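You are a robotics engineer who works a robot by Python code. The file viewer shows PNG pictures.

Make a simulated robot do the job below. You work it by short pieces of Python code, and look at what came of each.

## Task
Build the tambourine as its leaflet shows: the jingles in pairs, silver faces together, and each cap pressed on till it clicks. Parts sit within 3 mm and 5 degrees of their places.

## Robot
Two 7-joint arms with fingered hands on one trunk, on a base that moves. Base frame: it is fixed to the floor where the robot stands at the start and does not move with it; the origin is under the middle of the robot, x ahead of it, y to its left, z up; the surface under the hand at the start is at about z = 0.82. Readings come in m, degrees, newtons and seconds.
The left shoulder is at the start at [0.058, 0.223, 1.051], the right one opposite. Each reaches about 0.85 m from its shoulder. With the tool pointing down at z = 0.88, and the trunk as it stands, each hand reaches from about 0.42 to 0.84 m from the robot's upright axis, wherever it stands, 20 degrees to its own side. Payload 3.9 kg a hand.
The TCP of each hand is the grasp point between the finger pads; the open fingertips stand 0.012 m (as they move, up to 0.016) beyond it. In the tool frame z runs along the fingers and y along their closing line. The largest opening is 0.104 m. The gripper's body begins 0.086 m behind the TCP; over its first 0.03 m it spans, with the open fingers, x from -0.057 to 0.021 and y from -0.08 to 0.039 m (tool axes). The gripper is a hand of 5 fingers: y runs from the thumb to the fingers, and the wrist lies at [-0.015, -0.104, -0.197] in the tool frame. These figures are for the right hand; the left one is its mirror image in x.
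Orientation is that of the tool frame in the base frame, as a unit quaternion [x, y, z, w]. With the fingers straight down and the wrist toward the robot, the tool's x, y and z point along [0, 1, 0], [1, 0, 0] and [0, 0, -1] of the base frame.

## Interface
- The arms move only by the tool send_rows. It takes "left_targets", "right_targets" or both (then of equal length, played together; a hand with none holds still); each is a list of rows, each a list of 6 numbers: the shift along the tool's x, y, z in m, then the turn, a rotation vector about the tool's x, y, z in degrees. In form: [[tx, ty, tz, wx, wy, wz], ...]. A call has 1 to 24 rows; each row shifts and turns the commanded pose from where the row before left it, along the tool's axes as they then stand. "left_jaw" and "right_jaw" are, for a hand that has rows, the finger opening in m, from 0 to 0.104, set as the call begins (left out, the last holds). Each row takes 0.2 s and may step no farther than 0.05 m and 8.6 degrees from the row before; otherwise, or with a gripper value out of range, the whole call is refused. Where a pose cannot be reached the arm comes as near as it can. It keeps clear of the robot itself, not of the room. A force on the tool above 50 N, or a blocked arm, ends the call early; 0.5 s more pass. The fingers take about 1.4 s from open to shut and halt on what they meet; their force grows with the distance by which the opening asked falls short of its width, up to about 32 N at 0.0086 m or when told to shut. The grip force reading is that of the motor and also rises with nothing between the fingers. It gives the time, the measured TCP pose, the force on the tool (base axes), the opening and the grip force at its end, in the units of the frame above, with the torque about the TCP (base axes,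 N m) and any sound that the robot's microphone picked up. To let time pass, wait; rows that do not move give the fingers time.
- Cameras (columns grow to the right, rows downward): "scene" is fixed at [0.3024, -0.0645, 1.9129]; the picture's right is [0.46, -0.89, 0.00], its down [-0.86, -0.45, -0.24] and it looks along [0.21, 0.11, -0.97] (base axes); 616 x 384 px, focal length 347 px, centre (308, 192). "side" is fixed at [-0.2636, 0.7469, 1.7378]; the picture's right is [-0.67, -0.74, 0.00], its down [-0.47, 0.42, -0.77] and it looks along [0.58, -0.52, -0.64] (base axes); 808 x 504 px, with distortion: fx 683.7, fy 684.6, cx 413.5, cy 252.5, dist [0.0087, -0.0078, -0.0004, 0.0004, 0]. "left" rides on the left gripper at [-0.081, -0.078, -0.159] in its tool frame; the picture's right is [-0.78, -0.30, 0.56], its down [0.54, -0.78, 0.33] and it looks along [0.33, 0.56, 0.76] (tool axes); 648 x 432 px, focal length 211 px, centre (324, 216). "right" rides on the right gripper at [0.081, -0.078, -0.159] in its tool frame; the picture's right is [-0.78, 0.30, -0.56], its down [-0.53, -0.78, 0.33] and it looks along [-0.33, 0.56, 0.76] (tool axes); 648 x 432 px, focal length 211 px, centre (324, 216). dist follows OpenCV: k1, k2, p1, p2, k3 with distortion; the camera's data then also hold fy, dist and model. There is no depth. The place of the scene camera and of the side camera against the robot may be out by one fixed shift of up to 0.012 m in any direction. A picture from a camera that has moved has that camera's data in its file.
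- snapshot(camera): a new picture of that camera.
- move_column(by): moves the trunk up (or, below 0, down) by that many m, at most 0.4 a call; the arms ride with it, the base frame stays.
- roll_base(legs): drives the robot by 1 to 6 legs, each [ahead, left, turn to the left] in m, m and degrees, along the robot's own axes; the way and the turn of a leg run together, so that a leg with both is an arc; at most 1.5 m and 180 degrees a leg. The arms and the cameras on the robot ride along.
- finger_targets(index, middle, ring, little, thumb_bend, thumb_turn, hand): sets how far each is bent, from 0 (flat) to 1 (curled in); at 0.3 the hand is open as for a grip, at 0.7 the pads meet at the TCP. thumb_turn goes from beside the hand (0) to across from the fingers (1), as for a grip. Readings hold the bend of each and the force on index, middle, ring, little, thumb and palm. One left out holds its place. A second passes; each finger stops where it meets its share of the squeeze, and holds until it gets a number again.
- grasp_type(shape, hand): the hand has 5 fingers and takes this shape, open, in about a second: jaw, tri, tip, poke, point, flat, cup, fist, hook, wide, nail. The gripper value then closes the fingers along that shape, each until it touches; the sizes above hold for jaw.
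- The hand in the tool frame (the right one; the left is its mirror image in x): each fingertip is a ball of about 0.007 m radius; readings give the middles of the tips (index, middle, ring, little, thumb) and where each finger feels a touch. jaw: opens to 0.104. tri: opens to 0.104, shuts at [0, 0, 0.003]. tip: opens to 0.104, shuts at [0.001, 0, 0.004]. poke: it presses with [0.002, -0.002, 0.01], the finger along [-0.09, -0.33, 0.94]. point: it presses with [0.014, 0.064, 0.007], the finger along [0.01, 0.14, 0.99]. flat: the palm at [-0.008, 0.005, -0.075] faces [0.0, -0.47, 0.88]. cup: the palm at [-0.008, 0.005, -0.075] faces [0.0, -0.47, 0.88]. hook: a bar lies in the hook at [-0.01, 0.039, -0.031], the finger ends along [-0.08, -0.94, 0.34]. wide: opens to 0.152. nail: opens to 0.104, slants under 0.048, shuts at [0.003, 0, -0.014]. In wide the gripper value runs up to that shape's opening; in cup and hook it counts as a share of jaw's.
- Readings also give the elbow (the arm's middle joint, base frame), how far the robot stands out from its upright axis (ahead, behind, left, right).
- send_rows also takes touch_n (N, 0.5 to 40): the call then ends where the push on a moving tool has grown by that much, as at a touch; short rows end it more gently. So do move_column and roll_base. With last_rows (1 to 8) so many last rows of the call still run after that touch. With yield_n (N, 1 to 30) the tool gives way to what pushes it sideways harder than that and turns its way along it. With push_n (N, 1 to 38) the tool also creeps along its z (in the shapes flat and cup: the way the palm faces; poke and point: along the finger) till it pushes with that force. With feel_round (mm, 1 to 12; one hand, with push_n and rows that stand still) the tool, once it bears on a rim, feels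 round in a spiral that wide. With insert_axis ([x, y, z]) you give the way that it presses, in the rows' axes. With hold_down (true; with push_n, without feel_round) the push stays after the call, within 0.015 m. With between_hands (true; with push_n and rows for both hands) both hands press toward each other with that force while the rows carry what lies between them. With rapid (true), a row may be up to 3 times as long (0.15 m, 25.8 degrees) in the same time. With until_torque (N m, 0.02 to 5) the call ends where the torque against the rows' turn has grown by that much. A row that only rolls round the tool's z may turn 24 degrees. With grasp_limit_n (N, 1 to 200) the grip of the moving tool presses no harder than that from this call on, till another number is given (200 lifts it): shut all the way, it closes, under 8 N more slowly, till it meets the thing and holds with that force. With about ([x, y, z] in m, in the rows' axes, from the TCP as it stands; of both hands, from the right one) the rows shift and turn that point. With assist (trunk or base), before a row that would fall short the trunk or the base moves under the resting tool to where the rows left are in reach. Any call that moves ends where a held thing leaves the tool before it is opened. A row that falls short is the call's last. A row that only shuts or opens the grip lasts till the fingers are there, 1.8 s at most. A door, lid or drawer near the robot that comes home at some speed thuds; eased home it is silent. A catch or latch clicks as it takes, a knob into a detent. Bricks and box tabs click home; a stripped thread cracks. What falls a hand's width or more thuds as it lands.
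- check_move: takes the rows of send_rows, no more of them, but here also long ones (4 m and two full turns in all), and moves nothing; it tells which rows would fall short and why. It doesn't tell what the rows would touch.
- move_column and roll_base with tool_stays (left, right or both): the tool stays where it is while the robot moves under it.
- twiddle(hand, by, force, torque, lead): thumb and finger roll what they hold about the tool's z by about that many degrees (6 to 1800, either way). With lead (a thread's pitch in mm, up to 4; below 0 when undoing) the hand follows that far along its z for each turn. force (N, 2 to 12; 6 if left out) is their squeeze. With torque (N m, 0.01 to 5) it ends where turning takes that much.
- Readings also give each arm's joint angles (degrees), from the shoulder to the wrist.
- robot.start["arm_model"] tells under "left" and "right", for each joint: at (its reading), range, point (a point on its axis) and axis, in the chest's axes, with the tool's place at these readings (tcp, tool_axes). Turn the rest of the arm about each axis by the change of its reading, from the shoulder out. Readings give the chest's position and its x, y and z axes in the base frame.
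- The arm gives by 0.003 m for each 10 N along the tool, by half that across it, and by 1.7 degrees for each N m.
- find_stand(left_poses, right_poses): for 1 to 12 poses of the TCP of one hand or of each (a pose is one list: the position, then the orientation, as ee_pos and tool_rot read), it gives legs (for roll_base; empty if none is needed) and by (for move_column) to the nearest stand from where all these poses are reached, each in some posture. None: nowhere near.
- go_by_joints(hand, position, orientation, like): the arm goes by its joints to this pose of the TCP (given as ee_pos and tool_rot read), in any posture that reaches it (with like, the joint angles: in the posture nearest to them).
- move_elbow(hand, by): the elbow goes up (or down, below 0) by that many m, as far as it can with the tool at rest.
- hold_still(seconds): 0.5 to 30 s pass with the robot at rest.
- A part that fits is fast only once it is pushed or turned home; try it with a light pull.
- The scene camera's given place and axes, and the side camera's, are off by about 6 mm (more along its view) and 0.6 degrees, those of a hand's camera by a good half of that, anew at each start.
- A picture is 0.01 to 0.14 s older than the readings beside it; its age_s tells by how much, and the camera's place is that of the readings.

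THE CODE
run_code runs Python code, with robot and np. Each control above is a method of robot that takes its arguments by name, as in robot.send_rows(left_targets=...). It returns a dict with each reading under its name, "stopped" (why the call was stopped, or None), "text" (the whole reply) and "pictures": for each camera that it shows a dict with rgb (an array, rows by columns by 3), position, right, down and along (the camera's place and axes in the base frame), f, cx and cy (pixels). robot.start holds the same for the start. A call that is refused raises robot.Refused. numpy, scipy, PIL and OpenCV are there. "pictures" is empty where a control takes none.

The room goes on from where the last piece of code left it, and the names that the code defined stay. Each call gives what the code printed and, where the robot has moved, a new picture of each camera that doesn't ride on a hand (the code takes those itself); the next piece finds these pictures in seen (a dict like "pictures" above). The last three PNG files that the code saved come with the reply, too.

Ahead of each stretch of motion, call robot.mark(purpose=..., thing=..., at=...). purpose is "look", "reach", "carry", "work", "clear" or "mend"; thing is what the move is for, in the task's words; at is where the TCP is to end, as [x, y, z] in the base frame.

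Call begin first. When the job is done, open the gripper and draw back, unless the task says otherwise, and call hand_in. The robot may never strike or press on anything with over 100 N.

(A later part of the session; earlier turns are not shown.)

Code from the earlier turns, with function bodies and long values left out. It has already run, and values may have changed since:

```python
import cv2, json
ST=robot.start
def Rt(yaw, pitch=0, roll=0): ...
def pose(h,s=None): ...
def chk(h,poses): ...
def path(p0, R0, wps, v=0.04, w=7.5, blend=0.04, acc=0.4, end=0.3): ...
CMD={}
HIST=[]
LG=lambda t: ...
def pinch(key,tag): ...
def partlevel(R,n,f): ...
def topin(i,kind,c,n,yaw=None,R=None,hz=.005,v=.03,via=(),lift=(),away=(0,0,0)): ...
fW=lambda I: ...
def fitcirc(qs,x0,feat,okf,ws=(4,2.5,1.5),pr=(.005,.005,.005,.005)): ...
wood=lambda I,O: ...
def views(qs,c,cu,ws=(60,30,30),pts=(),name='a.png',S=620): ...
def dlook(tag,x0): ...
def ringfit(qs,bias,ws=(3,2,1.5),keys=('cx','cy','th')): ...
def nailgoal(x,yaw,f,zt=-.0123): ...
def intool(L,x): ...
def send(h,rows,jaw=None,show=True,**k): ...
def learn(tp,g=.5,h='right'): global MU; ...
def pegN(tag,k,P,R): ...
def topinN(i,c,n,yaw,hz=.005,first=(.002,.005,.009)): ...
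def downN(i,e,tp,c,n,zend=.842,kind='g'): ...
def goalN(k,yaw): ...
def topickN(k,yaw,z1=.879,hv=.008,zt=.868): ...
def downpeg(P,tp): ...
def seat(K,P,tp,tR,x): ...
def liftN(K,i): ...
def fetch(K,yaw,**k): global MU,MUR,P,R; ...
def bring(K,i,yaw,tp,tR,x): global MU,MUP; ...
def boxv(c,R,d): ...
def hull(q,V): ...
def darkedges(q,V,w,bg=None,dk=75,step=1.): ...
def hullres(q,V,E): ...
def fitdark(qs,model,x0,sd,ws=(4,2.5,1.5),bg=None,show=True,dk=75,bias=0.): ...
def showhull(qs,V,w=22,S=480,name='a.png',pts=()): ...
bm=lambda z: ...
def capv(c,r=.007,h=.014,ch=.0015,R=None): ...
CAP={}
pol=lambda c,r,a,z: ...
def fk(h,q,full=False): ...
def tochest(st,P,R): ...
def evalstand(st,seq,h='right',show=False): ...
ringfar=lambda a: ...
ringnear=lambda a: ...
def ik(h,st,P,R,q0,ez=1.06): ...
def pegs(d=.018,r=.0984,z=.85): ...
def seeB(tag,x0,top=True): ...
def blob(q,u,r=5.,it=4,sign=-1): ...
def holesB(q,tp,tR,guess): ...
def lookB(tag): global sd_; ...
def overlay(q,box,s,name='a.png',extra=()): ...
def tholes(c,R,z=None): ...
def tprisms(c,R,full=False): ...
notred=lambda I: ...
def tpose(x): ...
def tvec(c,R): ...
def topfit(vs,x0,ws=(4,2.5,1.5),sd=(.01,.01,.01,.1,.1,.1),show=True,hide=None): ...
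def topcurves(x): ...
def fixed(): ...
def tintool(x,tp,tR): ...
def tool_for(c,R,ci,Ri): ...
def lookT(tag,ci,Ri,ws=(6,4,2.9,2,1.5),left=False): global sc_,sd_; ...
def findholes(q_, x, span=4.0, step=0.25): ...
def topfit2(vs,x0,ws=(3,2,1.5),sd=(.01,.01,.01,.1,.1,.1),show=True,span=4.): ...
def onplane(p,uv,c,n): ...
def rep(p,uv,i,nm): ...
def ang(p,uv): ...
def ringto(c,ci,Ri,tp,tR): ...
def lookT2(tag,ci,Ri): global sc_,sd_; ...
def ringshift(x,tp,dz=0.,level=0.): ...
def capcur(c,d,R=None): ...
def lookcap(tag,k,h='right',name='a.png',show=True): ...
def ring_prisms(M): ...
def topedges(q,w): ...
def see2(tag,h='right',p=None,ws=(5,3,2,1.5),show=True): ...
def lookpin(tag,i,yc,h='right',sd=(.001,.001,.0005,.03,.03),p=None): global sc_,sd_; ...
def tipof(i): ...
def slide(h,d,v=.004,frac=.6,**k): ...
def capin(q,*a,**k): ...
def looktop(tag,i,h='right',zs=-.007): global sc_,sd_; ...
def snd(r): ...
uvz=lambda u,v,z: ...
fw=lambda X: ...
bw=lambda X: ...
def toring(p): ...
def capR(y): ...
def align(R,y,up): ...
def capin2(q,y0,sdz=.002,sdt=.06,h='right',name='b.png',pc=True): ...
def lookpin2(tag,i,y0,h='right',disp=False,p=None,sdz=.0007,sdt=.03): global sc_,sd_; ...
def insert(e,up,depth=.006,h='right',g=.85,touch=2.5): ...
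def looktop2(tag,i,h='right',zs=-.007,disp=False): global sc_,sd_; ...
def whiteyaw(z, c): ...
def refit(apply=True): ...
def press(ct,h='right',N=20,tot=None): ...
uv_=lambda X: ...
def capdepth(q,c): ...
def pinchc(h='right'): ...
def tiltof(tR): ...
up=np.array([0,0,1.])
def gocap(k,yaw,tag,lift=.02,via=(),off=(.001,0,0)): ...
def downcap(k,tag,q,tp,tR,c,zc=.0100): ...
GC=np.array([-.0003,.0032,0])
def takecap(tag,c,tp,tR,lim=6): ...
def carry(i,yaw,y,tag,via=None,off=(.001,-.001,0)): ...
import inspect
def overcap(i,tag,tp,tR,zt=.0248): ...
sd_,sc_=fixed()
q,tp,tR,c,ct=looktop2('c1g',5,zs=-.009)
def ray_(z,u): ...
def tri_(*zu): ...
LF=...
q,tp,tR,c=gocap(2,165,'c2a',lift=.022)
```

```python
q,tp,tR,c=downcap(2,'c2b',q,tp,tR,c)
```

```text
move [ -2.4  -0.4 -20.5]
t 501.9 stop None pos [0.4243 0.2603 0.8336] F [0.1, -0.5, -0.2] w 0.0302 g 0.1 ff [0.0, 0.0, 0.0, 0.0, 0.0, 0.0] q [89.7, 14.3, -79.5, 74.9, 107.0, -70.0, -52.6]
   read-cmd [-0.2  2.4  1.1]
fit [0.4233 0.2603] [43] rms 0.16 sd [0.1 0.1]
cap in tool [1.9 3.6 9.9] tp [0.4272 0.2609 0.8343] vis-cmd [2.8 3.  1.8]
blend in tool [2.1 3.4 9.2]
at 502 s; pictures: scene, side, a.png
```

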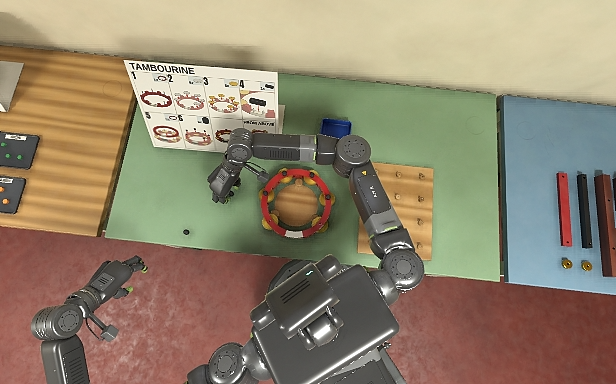

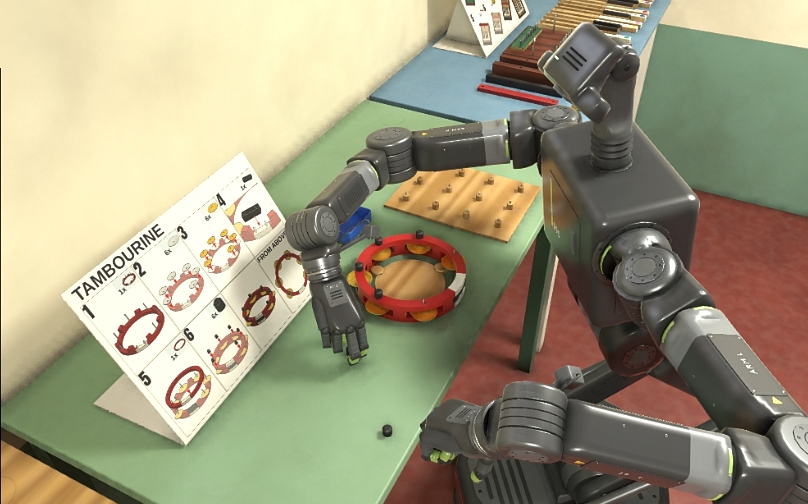

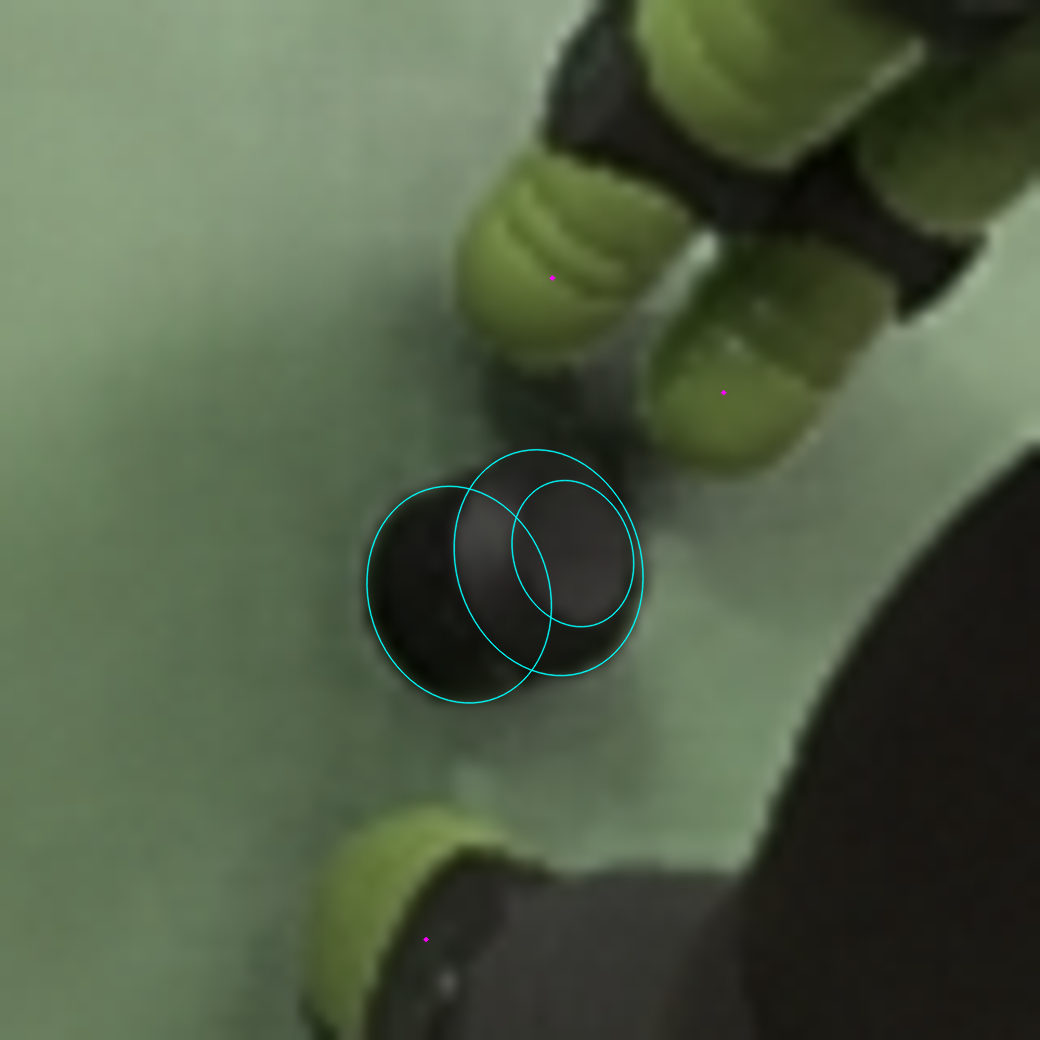

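```python
p0,R0=CMD['right']; d=c-(tp+tR.apply(GC+[0,0,.0098])); print(np.round(d*1000,1))
robot.mark(purpose='reach',thing='cap',at=[float(v) for v in p0+d]); r=slide('right',d*[.9,.9,1],v=.005,touch_n=3)
q,tp,tR,c=lookcap('c2c',2); c=c+(capdepth(q,c)-c)*.5+[0,0,.0002]; print('blend in tool',np.round(tR.inv().apply(c-tp)*1000,1))
```

```text
[-0.8 -2.3  0.5]
t 502.7 stop None pos [0.4249 0.2577 0.8345] F [-0.3, -0.2, 0.6] w 0.0302 g 0.0 ff [0.1, 0.0, 0.0, 0.1, 0.0, 0.0] q [89.7, 14.6, -79.5, 75.6, 106.9, -69.9, -52.1]
   read-cmd [1.2 1.8 1.4]
fit [0.4241 0.2603] [43] rms 0.18 sd [0.1 0.1]
cap in tool [ 0.   3.5 10.3] tp [0.4275 0.2591 0.8346] vis-cmd [3.8 3.2 1.6]
blend in tool [0.1 3.4 9.9]
at 503 s; pictures: scene, side, a.png
```

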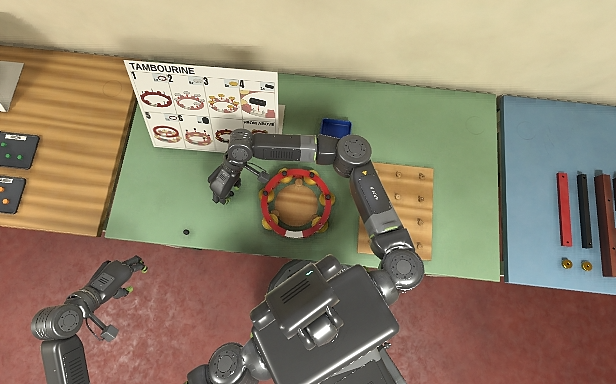

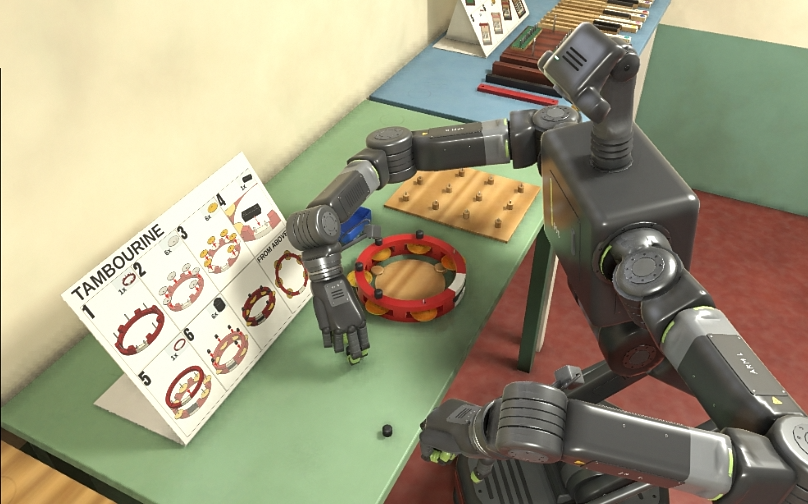

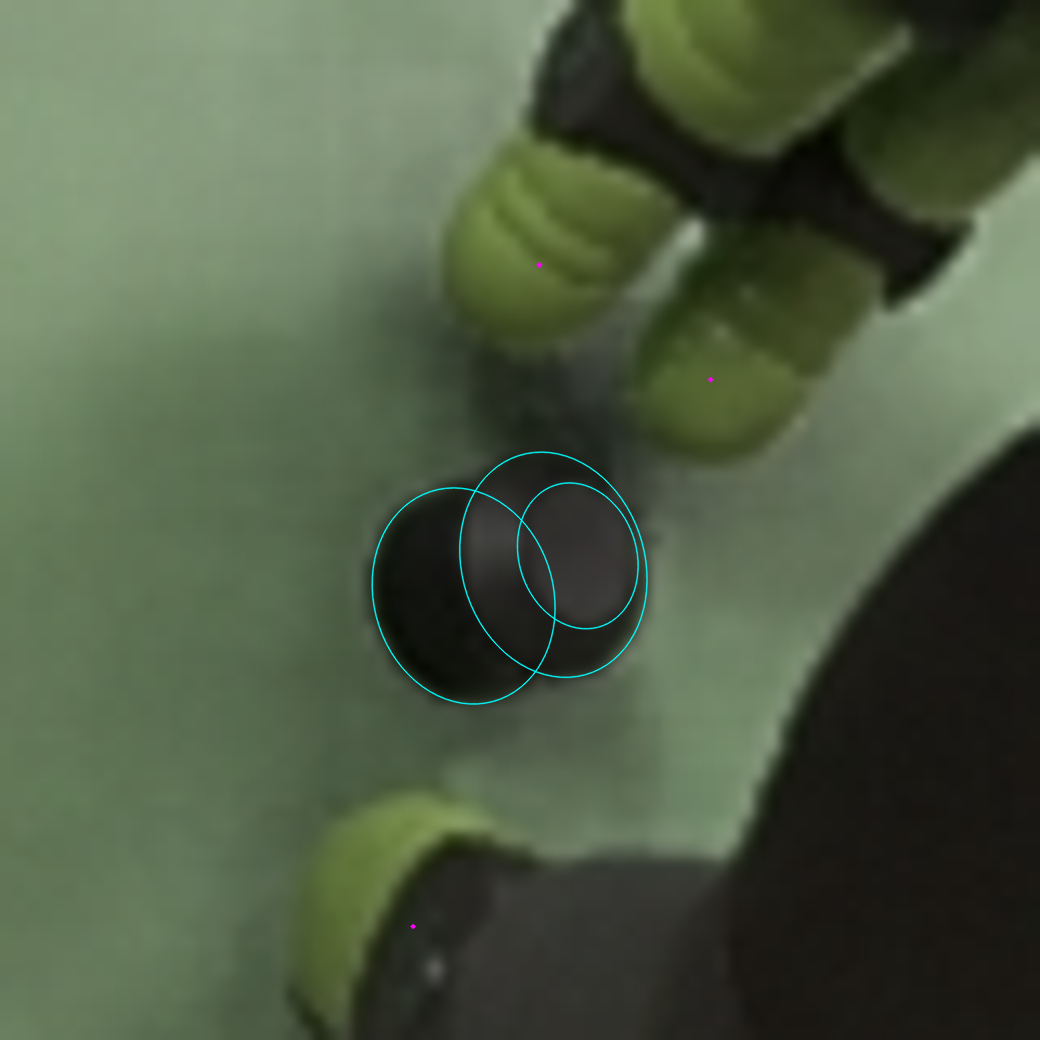

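```python
y_pick,ok=takecap('c2d',c,tp,tR); print(ok)
for yaw in (185,195,205):
    y=y_pick; i=1; Rp=align(Rt(yaw),y*[1,1,1,.6,.6],up); Pp=tipof(i)+[0,0,.011]-Rp.apply(y[:3]); p0,R0=CMD['right']; dv=(p0-Pp)*[1,1,0]; dv/=np.linalg.norm(dv)
    wp=[(p0+[0,0,.035],R0),(np.array([.43,.215,.908]),Rt(168)),(Pp+dv*.03+[0,0,.016],Rp),(Pp,Rp)]
    ps=path(p0,R0,wp,v=.04,w=7,blend=.04,acc=.2,end=.18); print(yaw,len(ps),chk('right',ps))
```

```text
t 504.1 stop None pos [0.425  0.2578 0.8346] F [0.6, 0.1, -0.5] w 0.0119 g 4.2 ff [1.7, 2.4, 0.0, 0.0, 3.6, 0.0] q [89.7, 14.5, -79.4, 75.6, 106.9, -69.9, -52.2]
   read-cmd [1.3 1.9 1.5]
   tips [0.0087, 0.0116, 0.0028] [-0.0094, 0.0128, 0.0043] [0.0, -0.0135, 0.002] [('right_touch', [[0.0051, 0.0069, 0.0043], [-0.0046, 0.0083, 0.0033], None, None, [0.0005, -0.0073, 0.0029]])]
cap in tool [-0.6  2.8 11.2] tilt [1.5 2.5] 22 rms 0.18 pinch [-1.4  3.7 -0.1] sd [0.3 0.4 0.6 2.  1.8]
prior [ 0.1  3.4 10. ] [0.4 1.3]
True
185 14 every row is in reach
right fingertips at the last pose, as now bent (base frame): [[0.457, -0.05, 0.89], [0.455, -0.033, 0.89], [0.473, -0.017, 0.951], [0.473, -0.006, 0.957], [0.48, -0.039, 0.891]]
195 14 every row is in reach
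right fingertips at the last pose, as now bent (base frame): [[0.459, -0.052, 0.89], [0.453, -0.035, 0.889], [0.469, -0.016, 0.951], [0.467, -0.005, 0.957], [0.48, -0.037, 0.891]]
205 14 every row is in reach
right fingertips at the last pose, as now bent (base frame): [[0.461, -0.052, 0.89], [0.453, -0.037, 0.89], [0.465, -0.015, 0.951], [0.461, -0.005, 0.957], [0.479, -0.034, 0.891]]
at 504 s; pictures: scene, side, b.png
```

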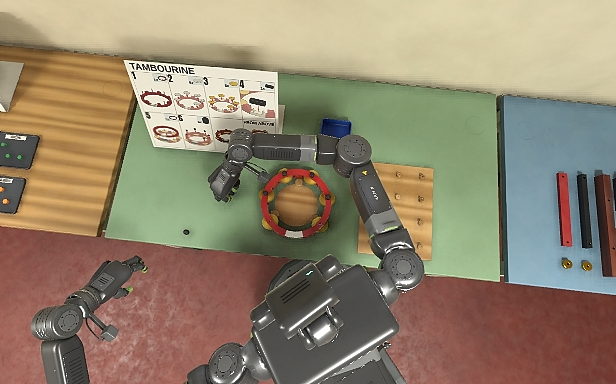

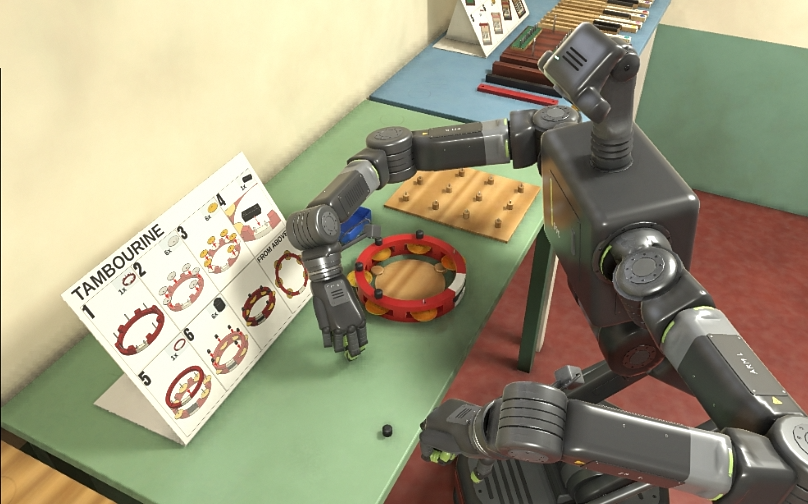

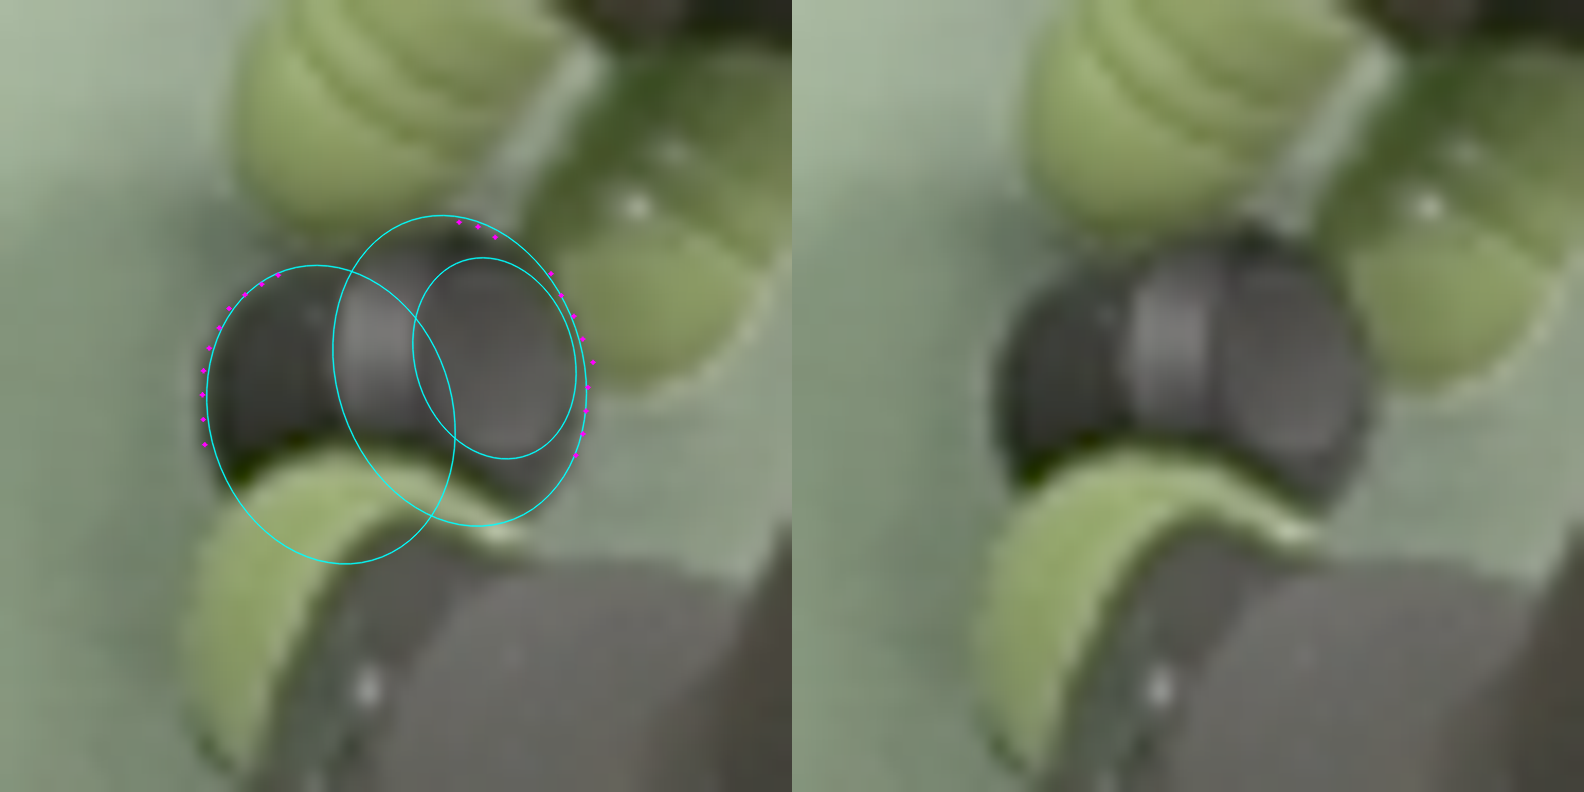

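```python
q,tp,tR,yc,c,R,e=carry(1,195,y_pick,'c2e',via=[(np.array([.43,.215,.908]),Rt(168))])
```

```text
14 every row is in reach
rig
t 507.4 stop None pos [ 0.4652 -0.0395  0.8865] F [-0.5, -0.9, 0.3] w 0.0095 g 5.9 ff [2.1, 3.2, 0.1, 0.0, 4.8, 0.0] q [86.1, 54.8, -69.7, 130.0, 122.7, -82.2, -63.2]
   read-cmd [-1.4 -0.3 -8.7]
   SOUND: []
see2 173 52 rms 0.21 shift [-0.4 -0.2 -0.3] turn [ 0.08  0.2  -0.06]
cap in tool [-1.8  3.  11.7] tilt [2.1 2.8] 15 rms 0.16 pinch [-2.7  3.6  0.8] sd [0.3 0.4 0.5 1.5 1.4]
cap-tip [-0.8  4.5  1.5] axis [-0.023 -0.012  1.   ] vis-cmd [ 0.7  2.1 -9.1] [[0.0079, 0.0101, 0.0048], [-0.0094, 0.0128, 0.0043]] [0.0002, -0.0129, 0.0027]
at 507 s; pictures: scene, side, a.png
```

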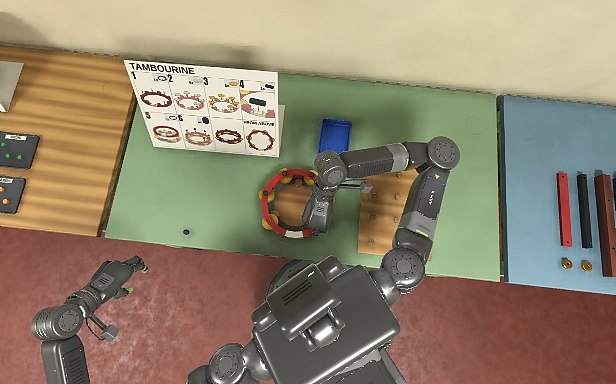

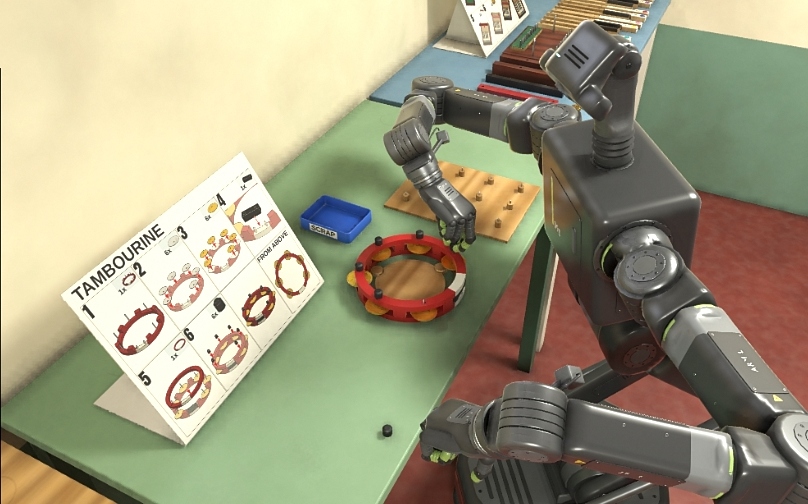

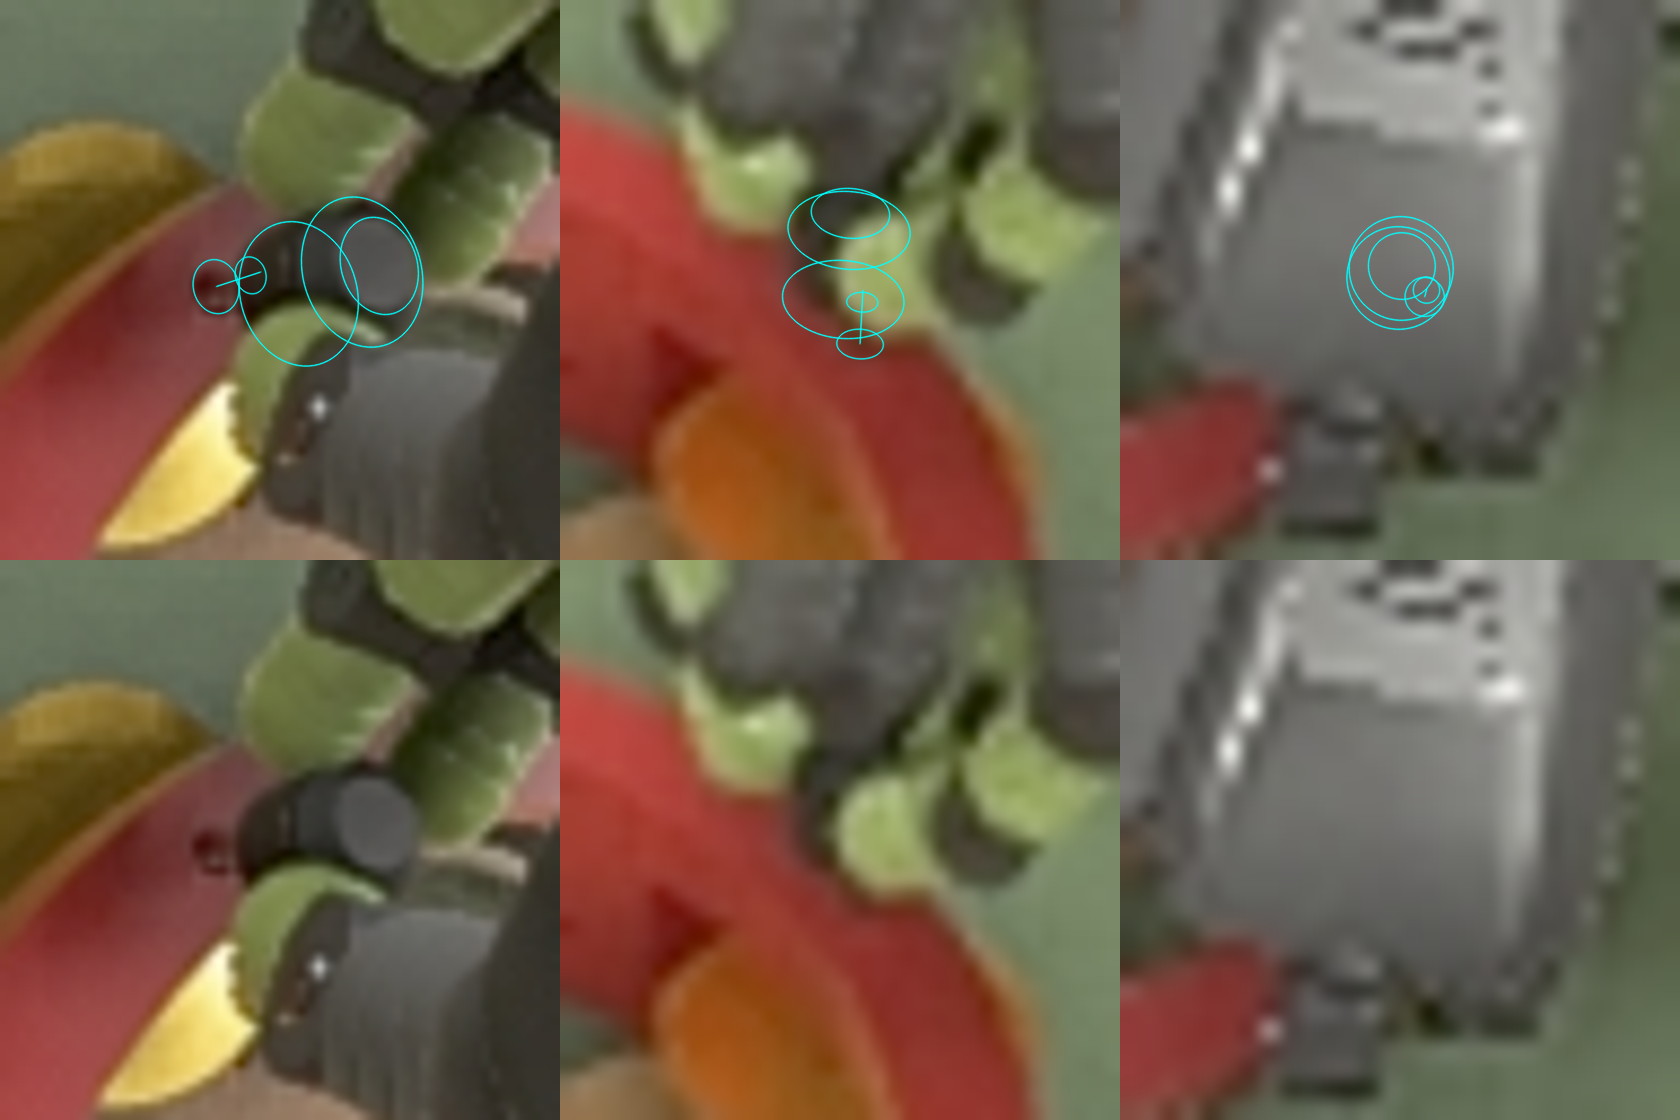

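```python
print([(j['range']) for j in robot.start['arm_model']['right']['joints']] if 'joints' in robot.start['arm_model']['right'] else robot.start['arm_model']['right'])
s=robot.snapshot(camera='right'); print(s['text'])
print(CMD['right'][0], CMD['right'][1].as_quat())
q,tp,tR,yc,c,R,e=lookpin2('c2f',1,y_pick)
```

```text
{'at': [106.83, 45.76, -52.03, 91.27, -110.68, 105.11, -144.14], 'range': [[-66.0, 170.0], [-23.0, 147.0], [-147.0, 147.0], [2.0, 144.0], [-164.0, 164.0], [-115.0, 115.0], [-172.0, 172.0]], 'point': [[0.0371, -0.1526, 0.0004], [0.0371, -0.2222, 0.0005], [0.1026, -0.2926, 0.0206], [0.2628, -0.4458, 0.0825], [0.3098, -0.4051, 0.1593], [0.3809, -0.2886, 0.3132], [0.4209, -0.2886, 0.2755]], 'axis': [[-0.0001, -1.0, 0.0008], [0.2921, -0.0008, -0.9564], [0.6671, -0.7163, 0.2044], [-0.6519, -0.4286, 0.6256], [0.3456, 0.5664, 0.7482], [-0.4012, 0.8099, -0.4278], [0.7289, -0.0005, -0.6846]], 'slides': [False, False, False, False, False, False, False], 'tcp': [0.5173, -0.2738, 0.1365], 'tool_axes': [[-0.0002, 1.0, -0.001], [0.9854, 0.0003, 0.1701], [0.1701, -0.0009, -0.9854]]}
taken
[ 0.4666 -0.0392  0.8952] [-0.7933  0.6087  0.0151  0.0017]
see2 174 51 rms 0.21 shift [-0.4 -0.2 -0.2] turn [ 0.09  0.19 -0.05]
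cap in tool [-1.8  2.9 11.8] tilt [2.1 2.8] 15 rms 0.16 pinch [-2.7  3.6  0.8] sd [0.3 0.4 0.5 1.5 1.5]
cap-tip [-0.8  4.5  1.5] axis [-0.023 -0.011  1.   ] vis-cmd [ 0.7  2.  -9. ] [[0.0079, 0.0101, 0.0048], [-0.0094, 0.0128, 0.0043]] [0.0002, -0.0129, 0.0027]
at 507 s; pictures: a.png
```

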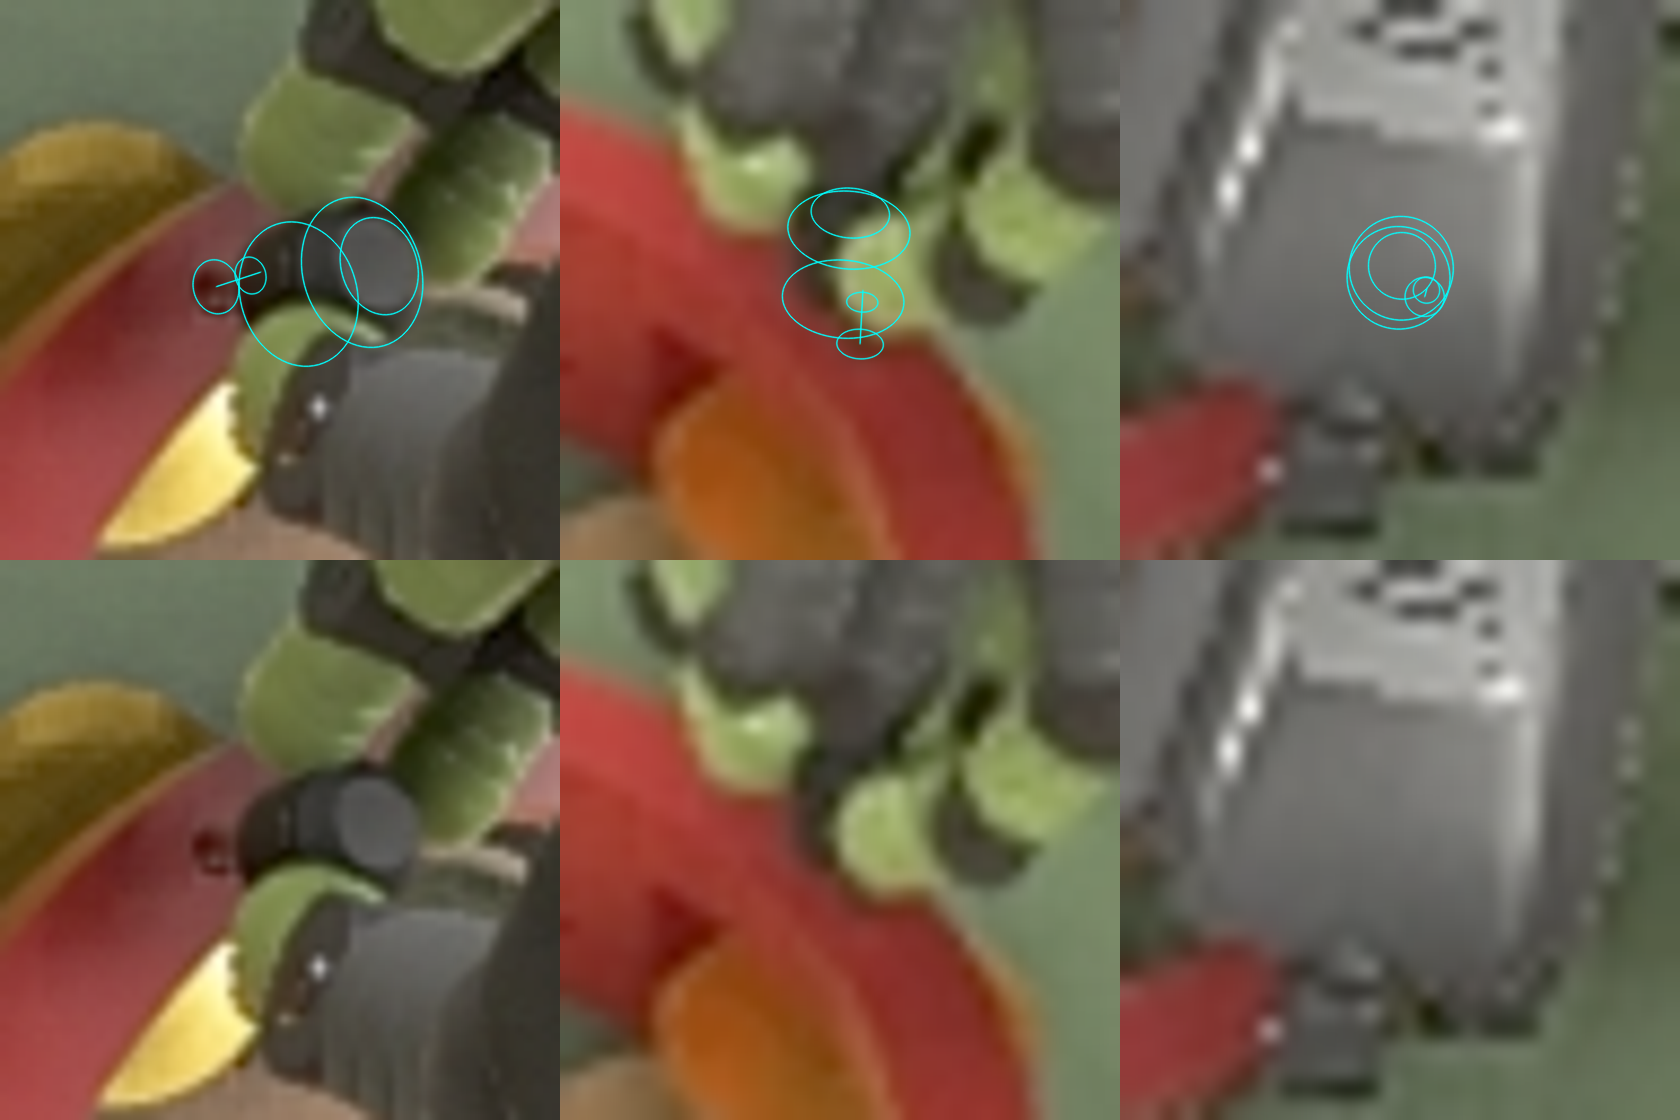

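```python
print(ST.get('text') if isinstance(ST,dict) else ST)
for h_ in HIST[-14:]:
    print(h_['h'],len(h_['rows']),np.round(h_['cmd'][0],4),np.round((np.array(h_['read'][0])-h_['cmd'][0])*1000,1),np.round(np.degrees((h_['read'][1]*h_['cmd'][1].inv()).as_rotvec()),2),h_['stop'] and h_['stop'][:30])
```

```text
clock: 507.4
left_ee_pos: [0.0835, 0.3316, 0.9423]
left_tool_rot: [0.695, 0.719, -0.001, -0.001]
left_ft_force: [-0.3, -0.2, -0.1]
left_ft_torque: [-0.01, -0.01, 0.02]
left_gripper_width: 0.044
left_grasp_force: 0.2
left_shape: tri
left_bend: [0.53, 0.54, 0.95, 0.96, 0.53, 1.0]
left_finger forces: [0.0, 0.1, 0.0, 0.0, 0.0, 0.0]
left_fingertips: [[-0.0078, 0.0289, 0.0042], [0.0088, 0.0294, 0.0037], [0.0251, -0.0063, -0.0552], [0.0371, -0.0082, -0.0617], [-0.0003, -0.0306, 0.0027]]
left_joint angles: [68.5, 96.3, -46.7, 111.3, 120.6, -71.8, -39.7]
left_elbow: [-0.2337, 0.134, 1.0804]
right_ee_pos: [0.4652, -0.0395, 0.8865]
right_tool_rot: [0.791, -0.611, -0.023, -0.011]
right_ft_force: [-0.5, -0.9, 0.3]
right_ft_torque: [0.02, 0.01, 0.01]
right_gripper_width: 0.0095
right_grasp_force: 5.9
right_shape: tri
right_bend: [0.67, 0.67, 1.0, 1.0, 0.66, 1.0]
right_finger forces: [2.1, 3.2, 0.1, 0.0, 4.8, 0.0]
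right_fingertips: [[0.0079, 0.0101, 0.0048], [-0.0094, 0.0128, 0.0043], [-0.0254, -0.0053, -0.0653], [-0.037, -0.0046, -0.0696], [0.0002, -0.0129, 0.0027]]
right_touch: [[0.0039, 0.0072, 0.0032], [-0.0058, 0.0074, 0.0028], -, -, [-0.001, -0.0076, 0.0028]]
right_joint angles: [86.1, 54.8, -69.7, 130.0, 122.7, -82.2, -63.2]
right_elbow: [0.7459, -0.244, 1.0203]
right joints allow a turn about the tool's z of: [40.0, -150.0]
trunk travel left (down, up): [-0.181, 0.21]
robot x, y, heading: [0.206, -0.199, 57.2]
stands out: [0.445, 0.422, 0.614, 0.549]
chest position: [0.2133, -0.1857, 1.0637]
chest axes: [[0.5349, 0.8303, -0.1567], [-0.8407, 0.5414, -0.001], [0.084, 0.1322, 0.9876]]
right 1 [0.4811 0.3345 0.8359] [ 0.9 -1.  -1.9] [-0.07 -0.15 -0.06] None
right 10 [0.4718 0.1539 0.8949] [-0.6 -1.2 -1.7] [-0.05  0.02  0.31] None
right 3 [0.4711 0.1532 0.8887] [-0.4 -0.8 -0.6] [-0.05  0.02  0.31] None
right 8 [0.4706 0.1533 0.8791] [ 1.2 -1.1 -2. ] [-0.05  0.02  0.31] None
right 1 [0.4706 0.1533 0.8791] [ 1.2 -1.  -1.8] [-0.05  0.02  0.31] None
right 3 [0.4693 0.154  0.8915] [ 0.7 -1.4 -2.4] [-0.05  0.02  0.31] None
right 1 [0.4693 0.154  0.8915] [ 0.7 -1.3 -2.4] [-0.05  0.02  0.31] None
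right 11 [0.47   0.1548 0.885 ] [0.5 0.8 0. ] [ 0.87 -0.05  0.05] stopped in row 11 (right hand)
right 10 [0.47   0.1548 0.885 ] [ 0.2  0.3 -0.2] [ 1.53 -0.38  0.16] stopped in row 10 (right hand)
right 9 [0.4265 0.2582 0.853 ] [0.1 0.7 1.2] [ 1.31 -0.01 -0.11] None
right 6 [0.4245 0.2579 0.8325] [-0.2  2.4  1.1] [ 1.31 -0.01 -0.11] None
right 2 [0.4237 0.2559 0.8331] [1.2 1.8 1.4] [ 1.31 -0.01 -0.27] None
right 1 [0.4237 0.2559 0.8331] [1.3 1.9 1.5] [ 1.31 -0.01 -0.11] None
right 14 [ 0.4666 -0.0392  0.8952] [-1.4 -0.3 -8.7] [ 1.39  0.07 -0.38] None
at 507 s; pictures: none, as the robot has not moved
```

```python
CMD['right']=pose('right')
d=-e*[.8,.85,1]+up*.0035
robot.mark(purpose='carry',thing='cap',at=[float(v) for v in CMD['right'][0]+d])
r=slide('right',d,frac=1.,touch_n=3); snd(r)
q,tp,tR,yc,c,R,e=lookpin2('c2g',1,y_pick)
```

```text
t 509.0 stop None pos [ 0.4687 -0.0422  0.8893] F [0.3, 0.9, -0.1] w 0.0095 g 5.8 ff [2.1, 3.2, 0.0, 0.0, 4.7, 0.0] q [86.2, 55.5, -69.3, 130.3, 123.4, -82.6, -63.4]
   read-cmd [2.9 1.1 0.8]
   SOUND: []
see2 173 49 rms 0.2 shift [-0.7 -0.2 -0.3] turn [ 0.12  0.2  -0.06]
cap in tool [-1.7  2.8 11.9] tilt [2.2 2.9] 14 rms 0.3 pinch [-2.7  3.6  0.8] sd [0.3 0.4 0.5 1.5 1.5]
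cap-tip [1.8 1.6 4. ] axis [-0.023 -0.011  1.   ] vis-cmd [4.  3.3 0.4] [[0.0079, 0.0101, 0.0048], [-0.0094, 0.0128, 0.0043]] [0.0002, -0.0129, 0.0027]
at 509 s; pictures: scene, side, a.png
```

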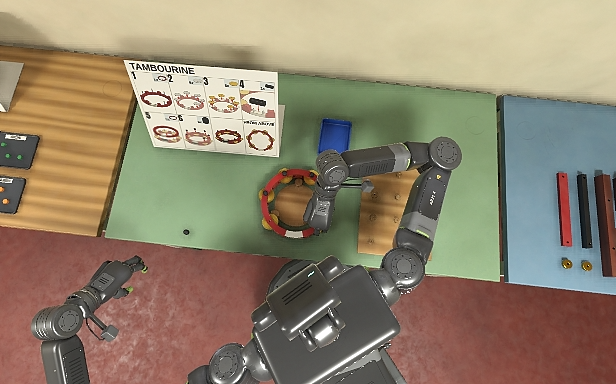

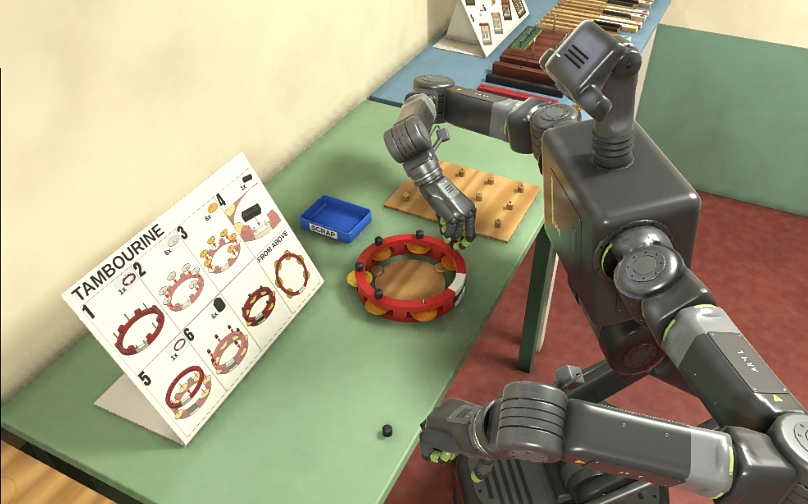

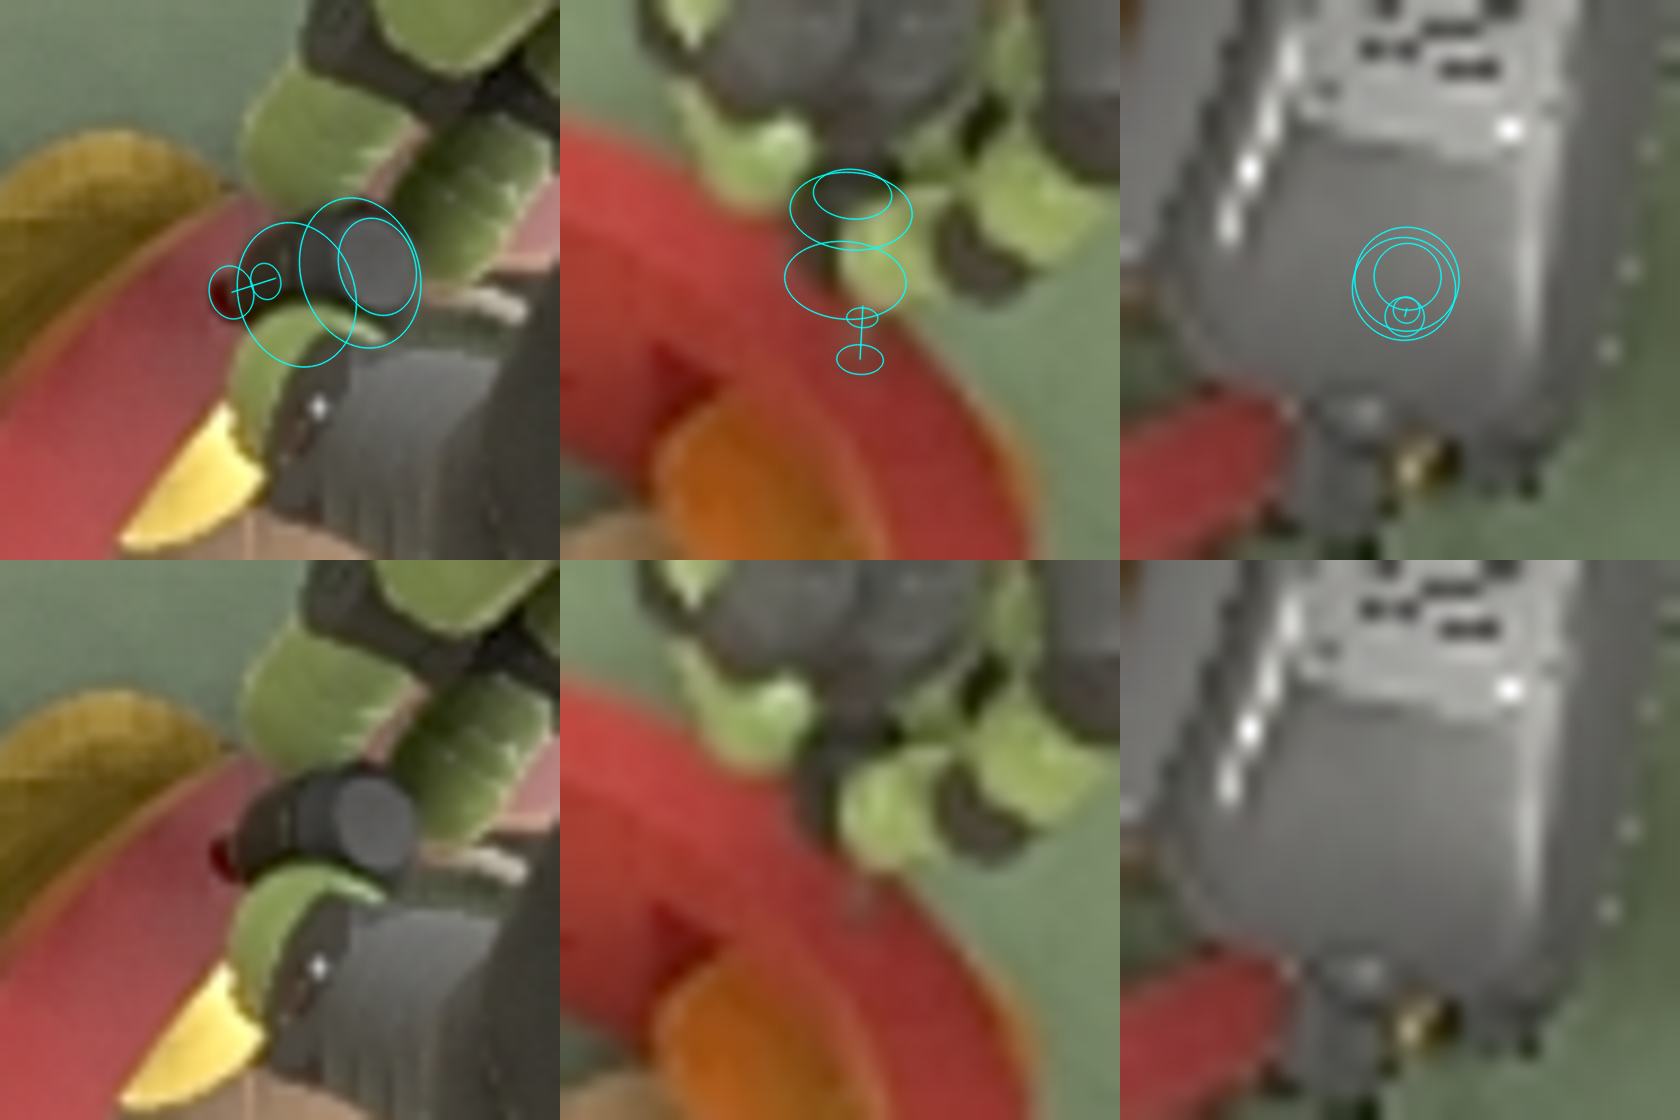

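```python
d=-e*[.8,.8,1]+up*.0025
robot.mark(purpose='carry',thing='cap',at=[float(v) for v in CMD['right'][0]+d])
r=slide('right',d,frac=.5,touch_n=3); snd(r)
q,tp,tR,yc,c,R,e=lookpin2('c2h',1,y_pick)
```

```text
t 509.8 stop None pos [ 0.4655 -0.0422  0.888 ] F [-0.2, 0.9, 0.4] w 0.0095 g 6.1 ff [2.1, 3.2, 0.0, 0.1, 4.8, 0.0] q [86.1, 55.2, -69.4, 130.7, 123.0, -82.2, -62.9]
   read-cmd [1.1 2.4 1.1]
   SOUND: []
see2 176 49 rms 0.2 shift [-0.5  0.6 -0.8] turn [ 0.03  0.24 -0.1 ]
cap in tool [-1.7  2.9 12. ] tilt [2.1 2.8] 18 rms 0.17 pinch [-2.7  3.6  0.8] sd [0.3 0.4 0.5 1.6 1.4]
cap-tip [-1.5  0.8  2.9] axis [-0.022 -0.009  1.   ] vis-cmd [2.2 3.8 0.8] [[0.0079, 0.0101, 0.0048], [-0.0094, 0.0128, 0.0043]] [0.0002, -0.0129, 0.0027]
at 510 s; pictures: scene, side, a.png
```

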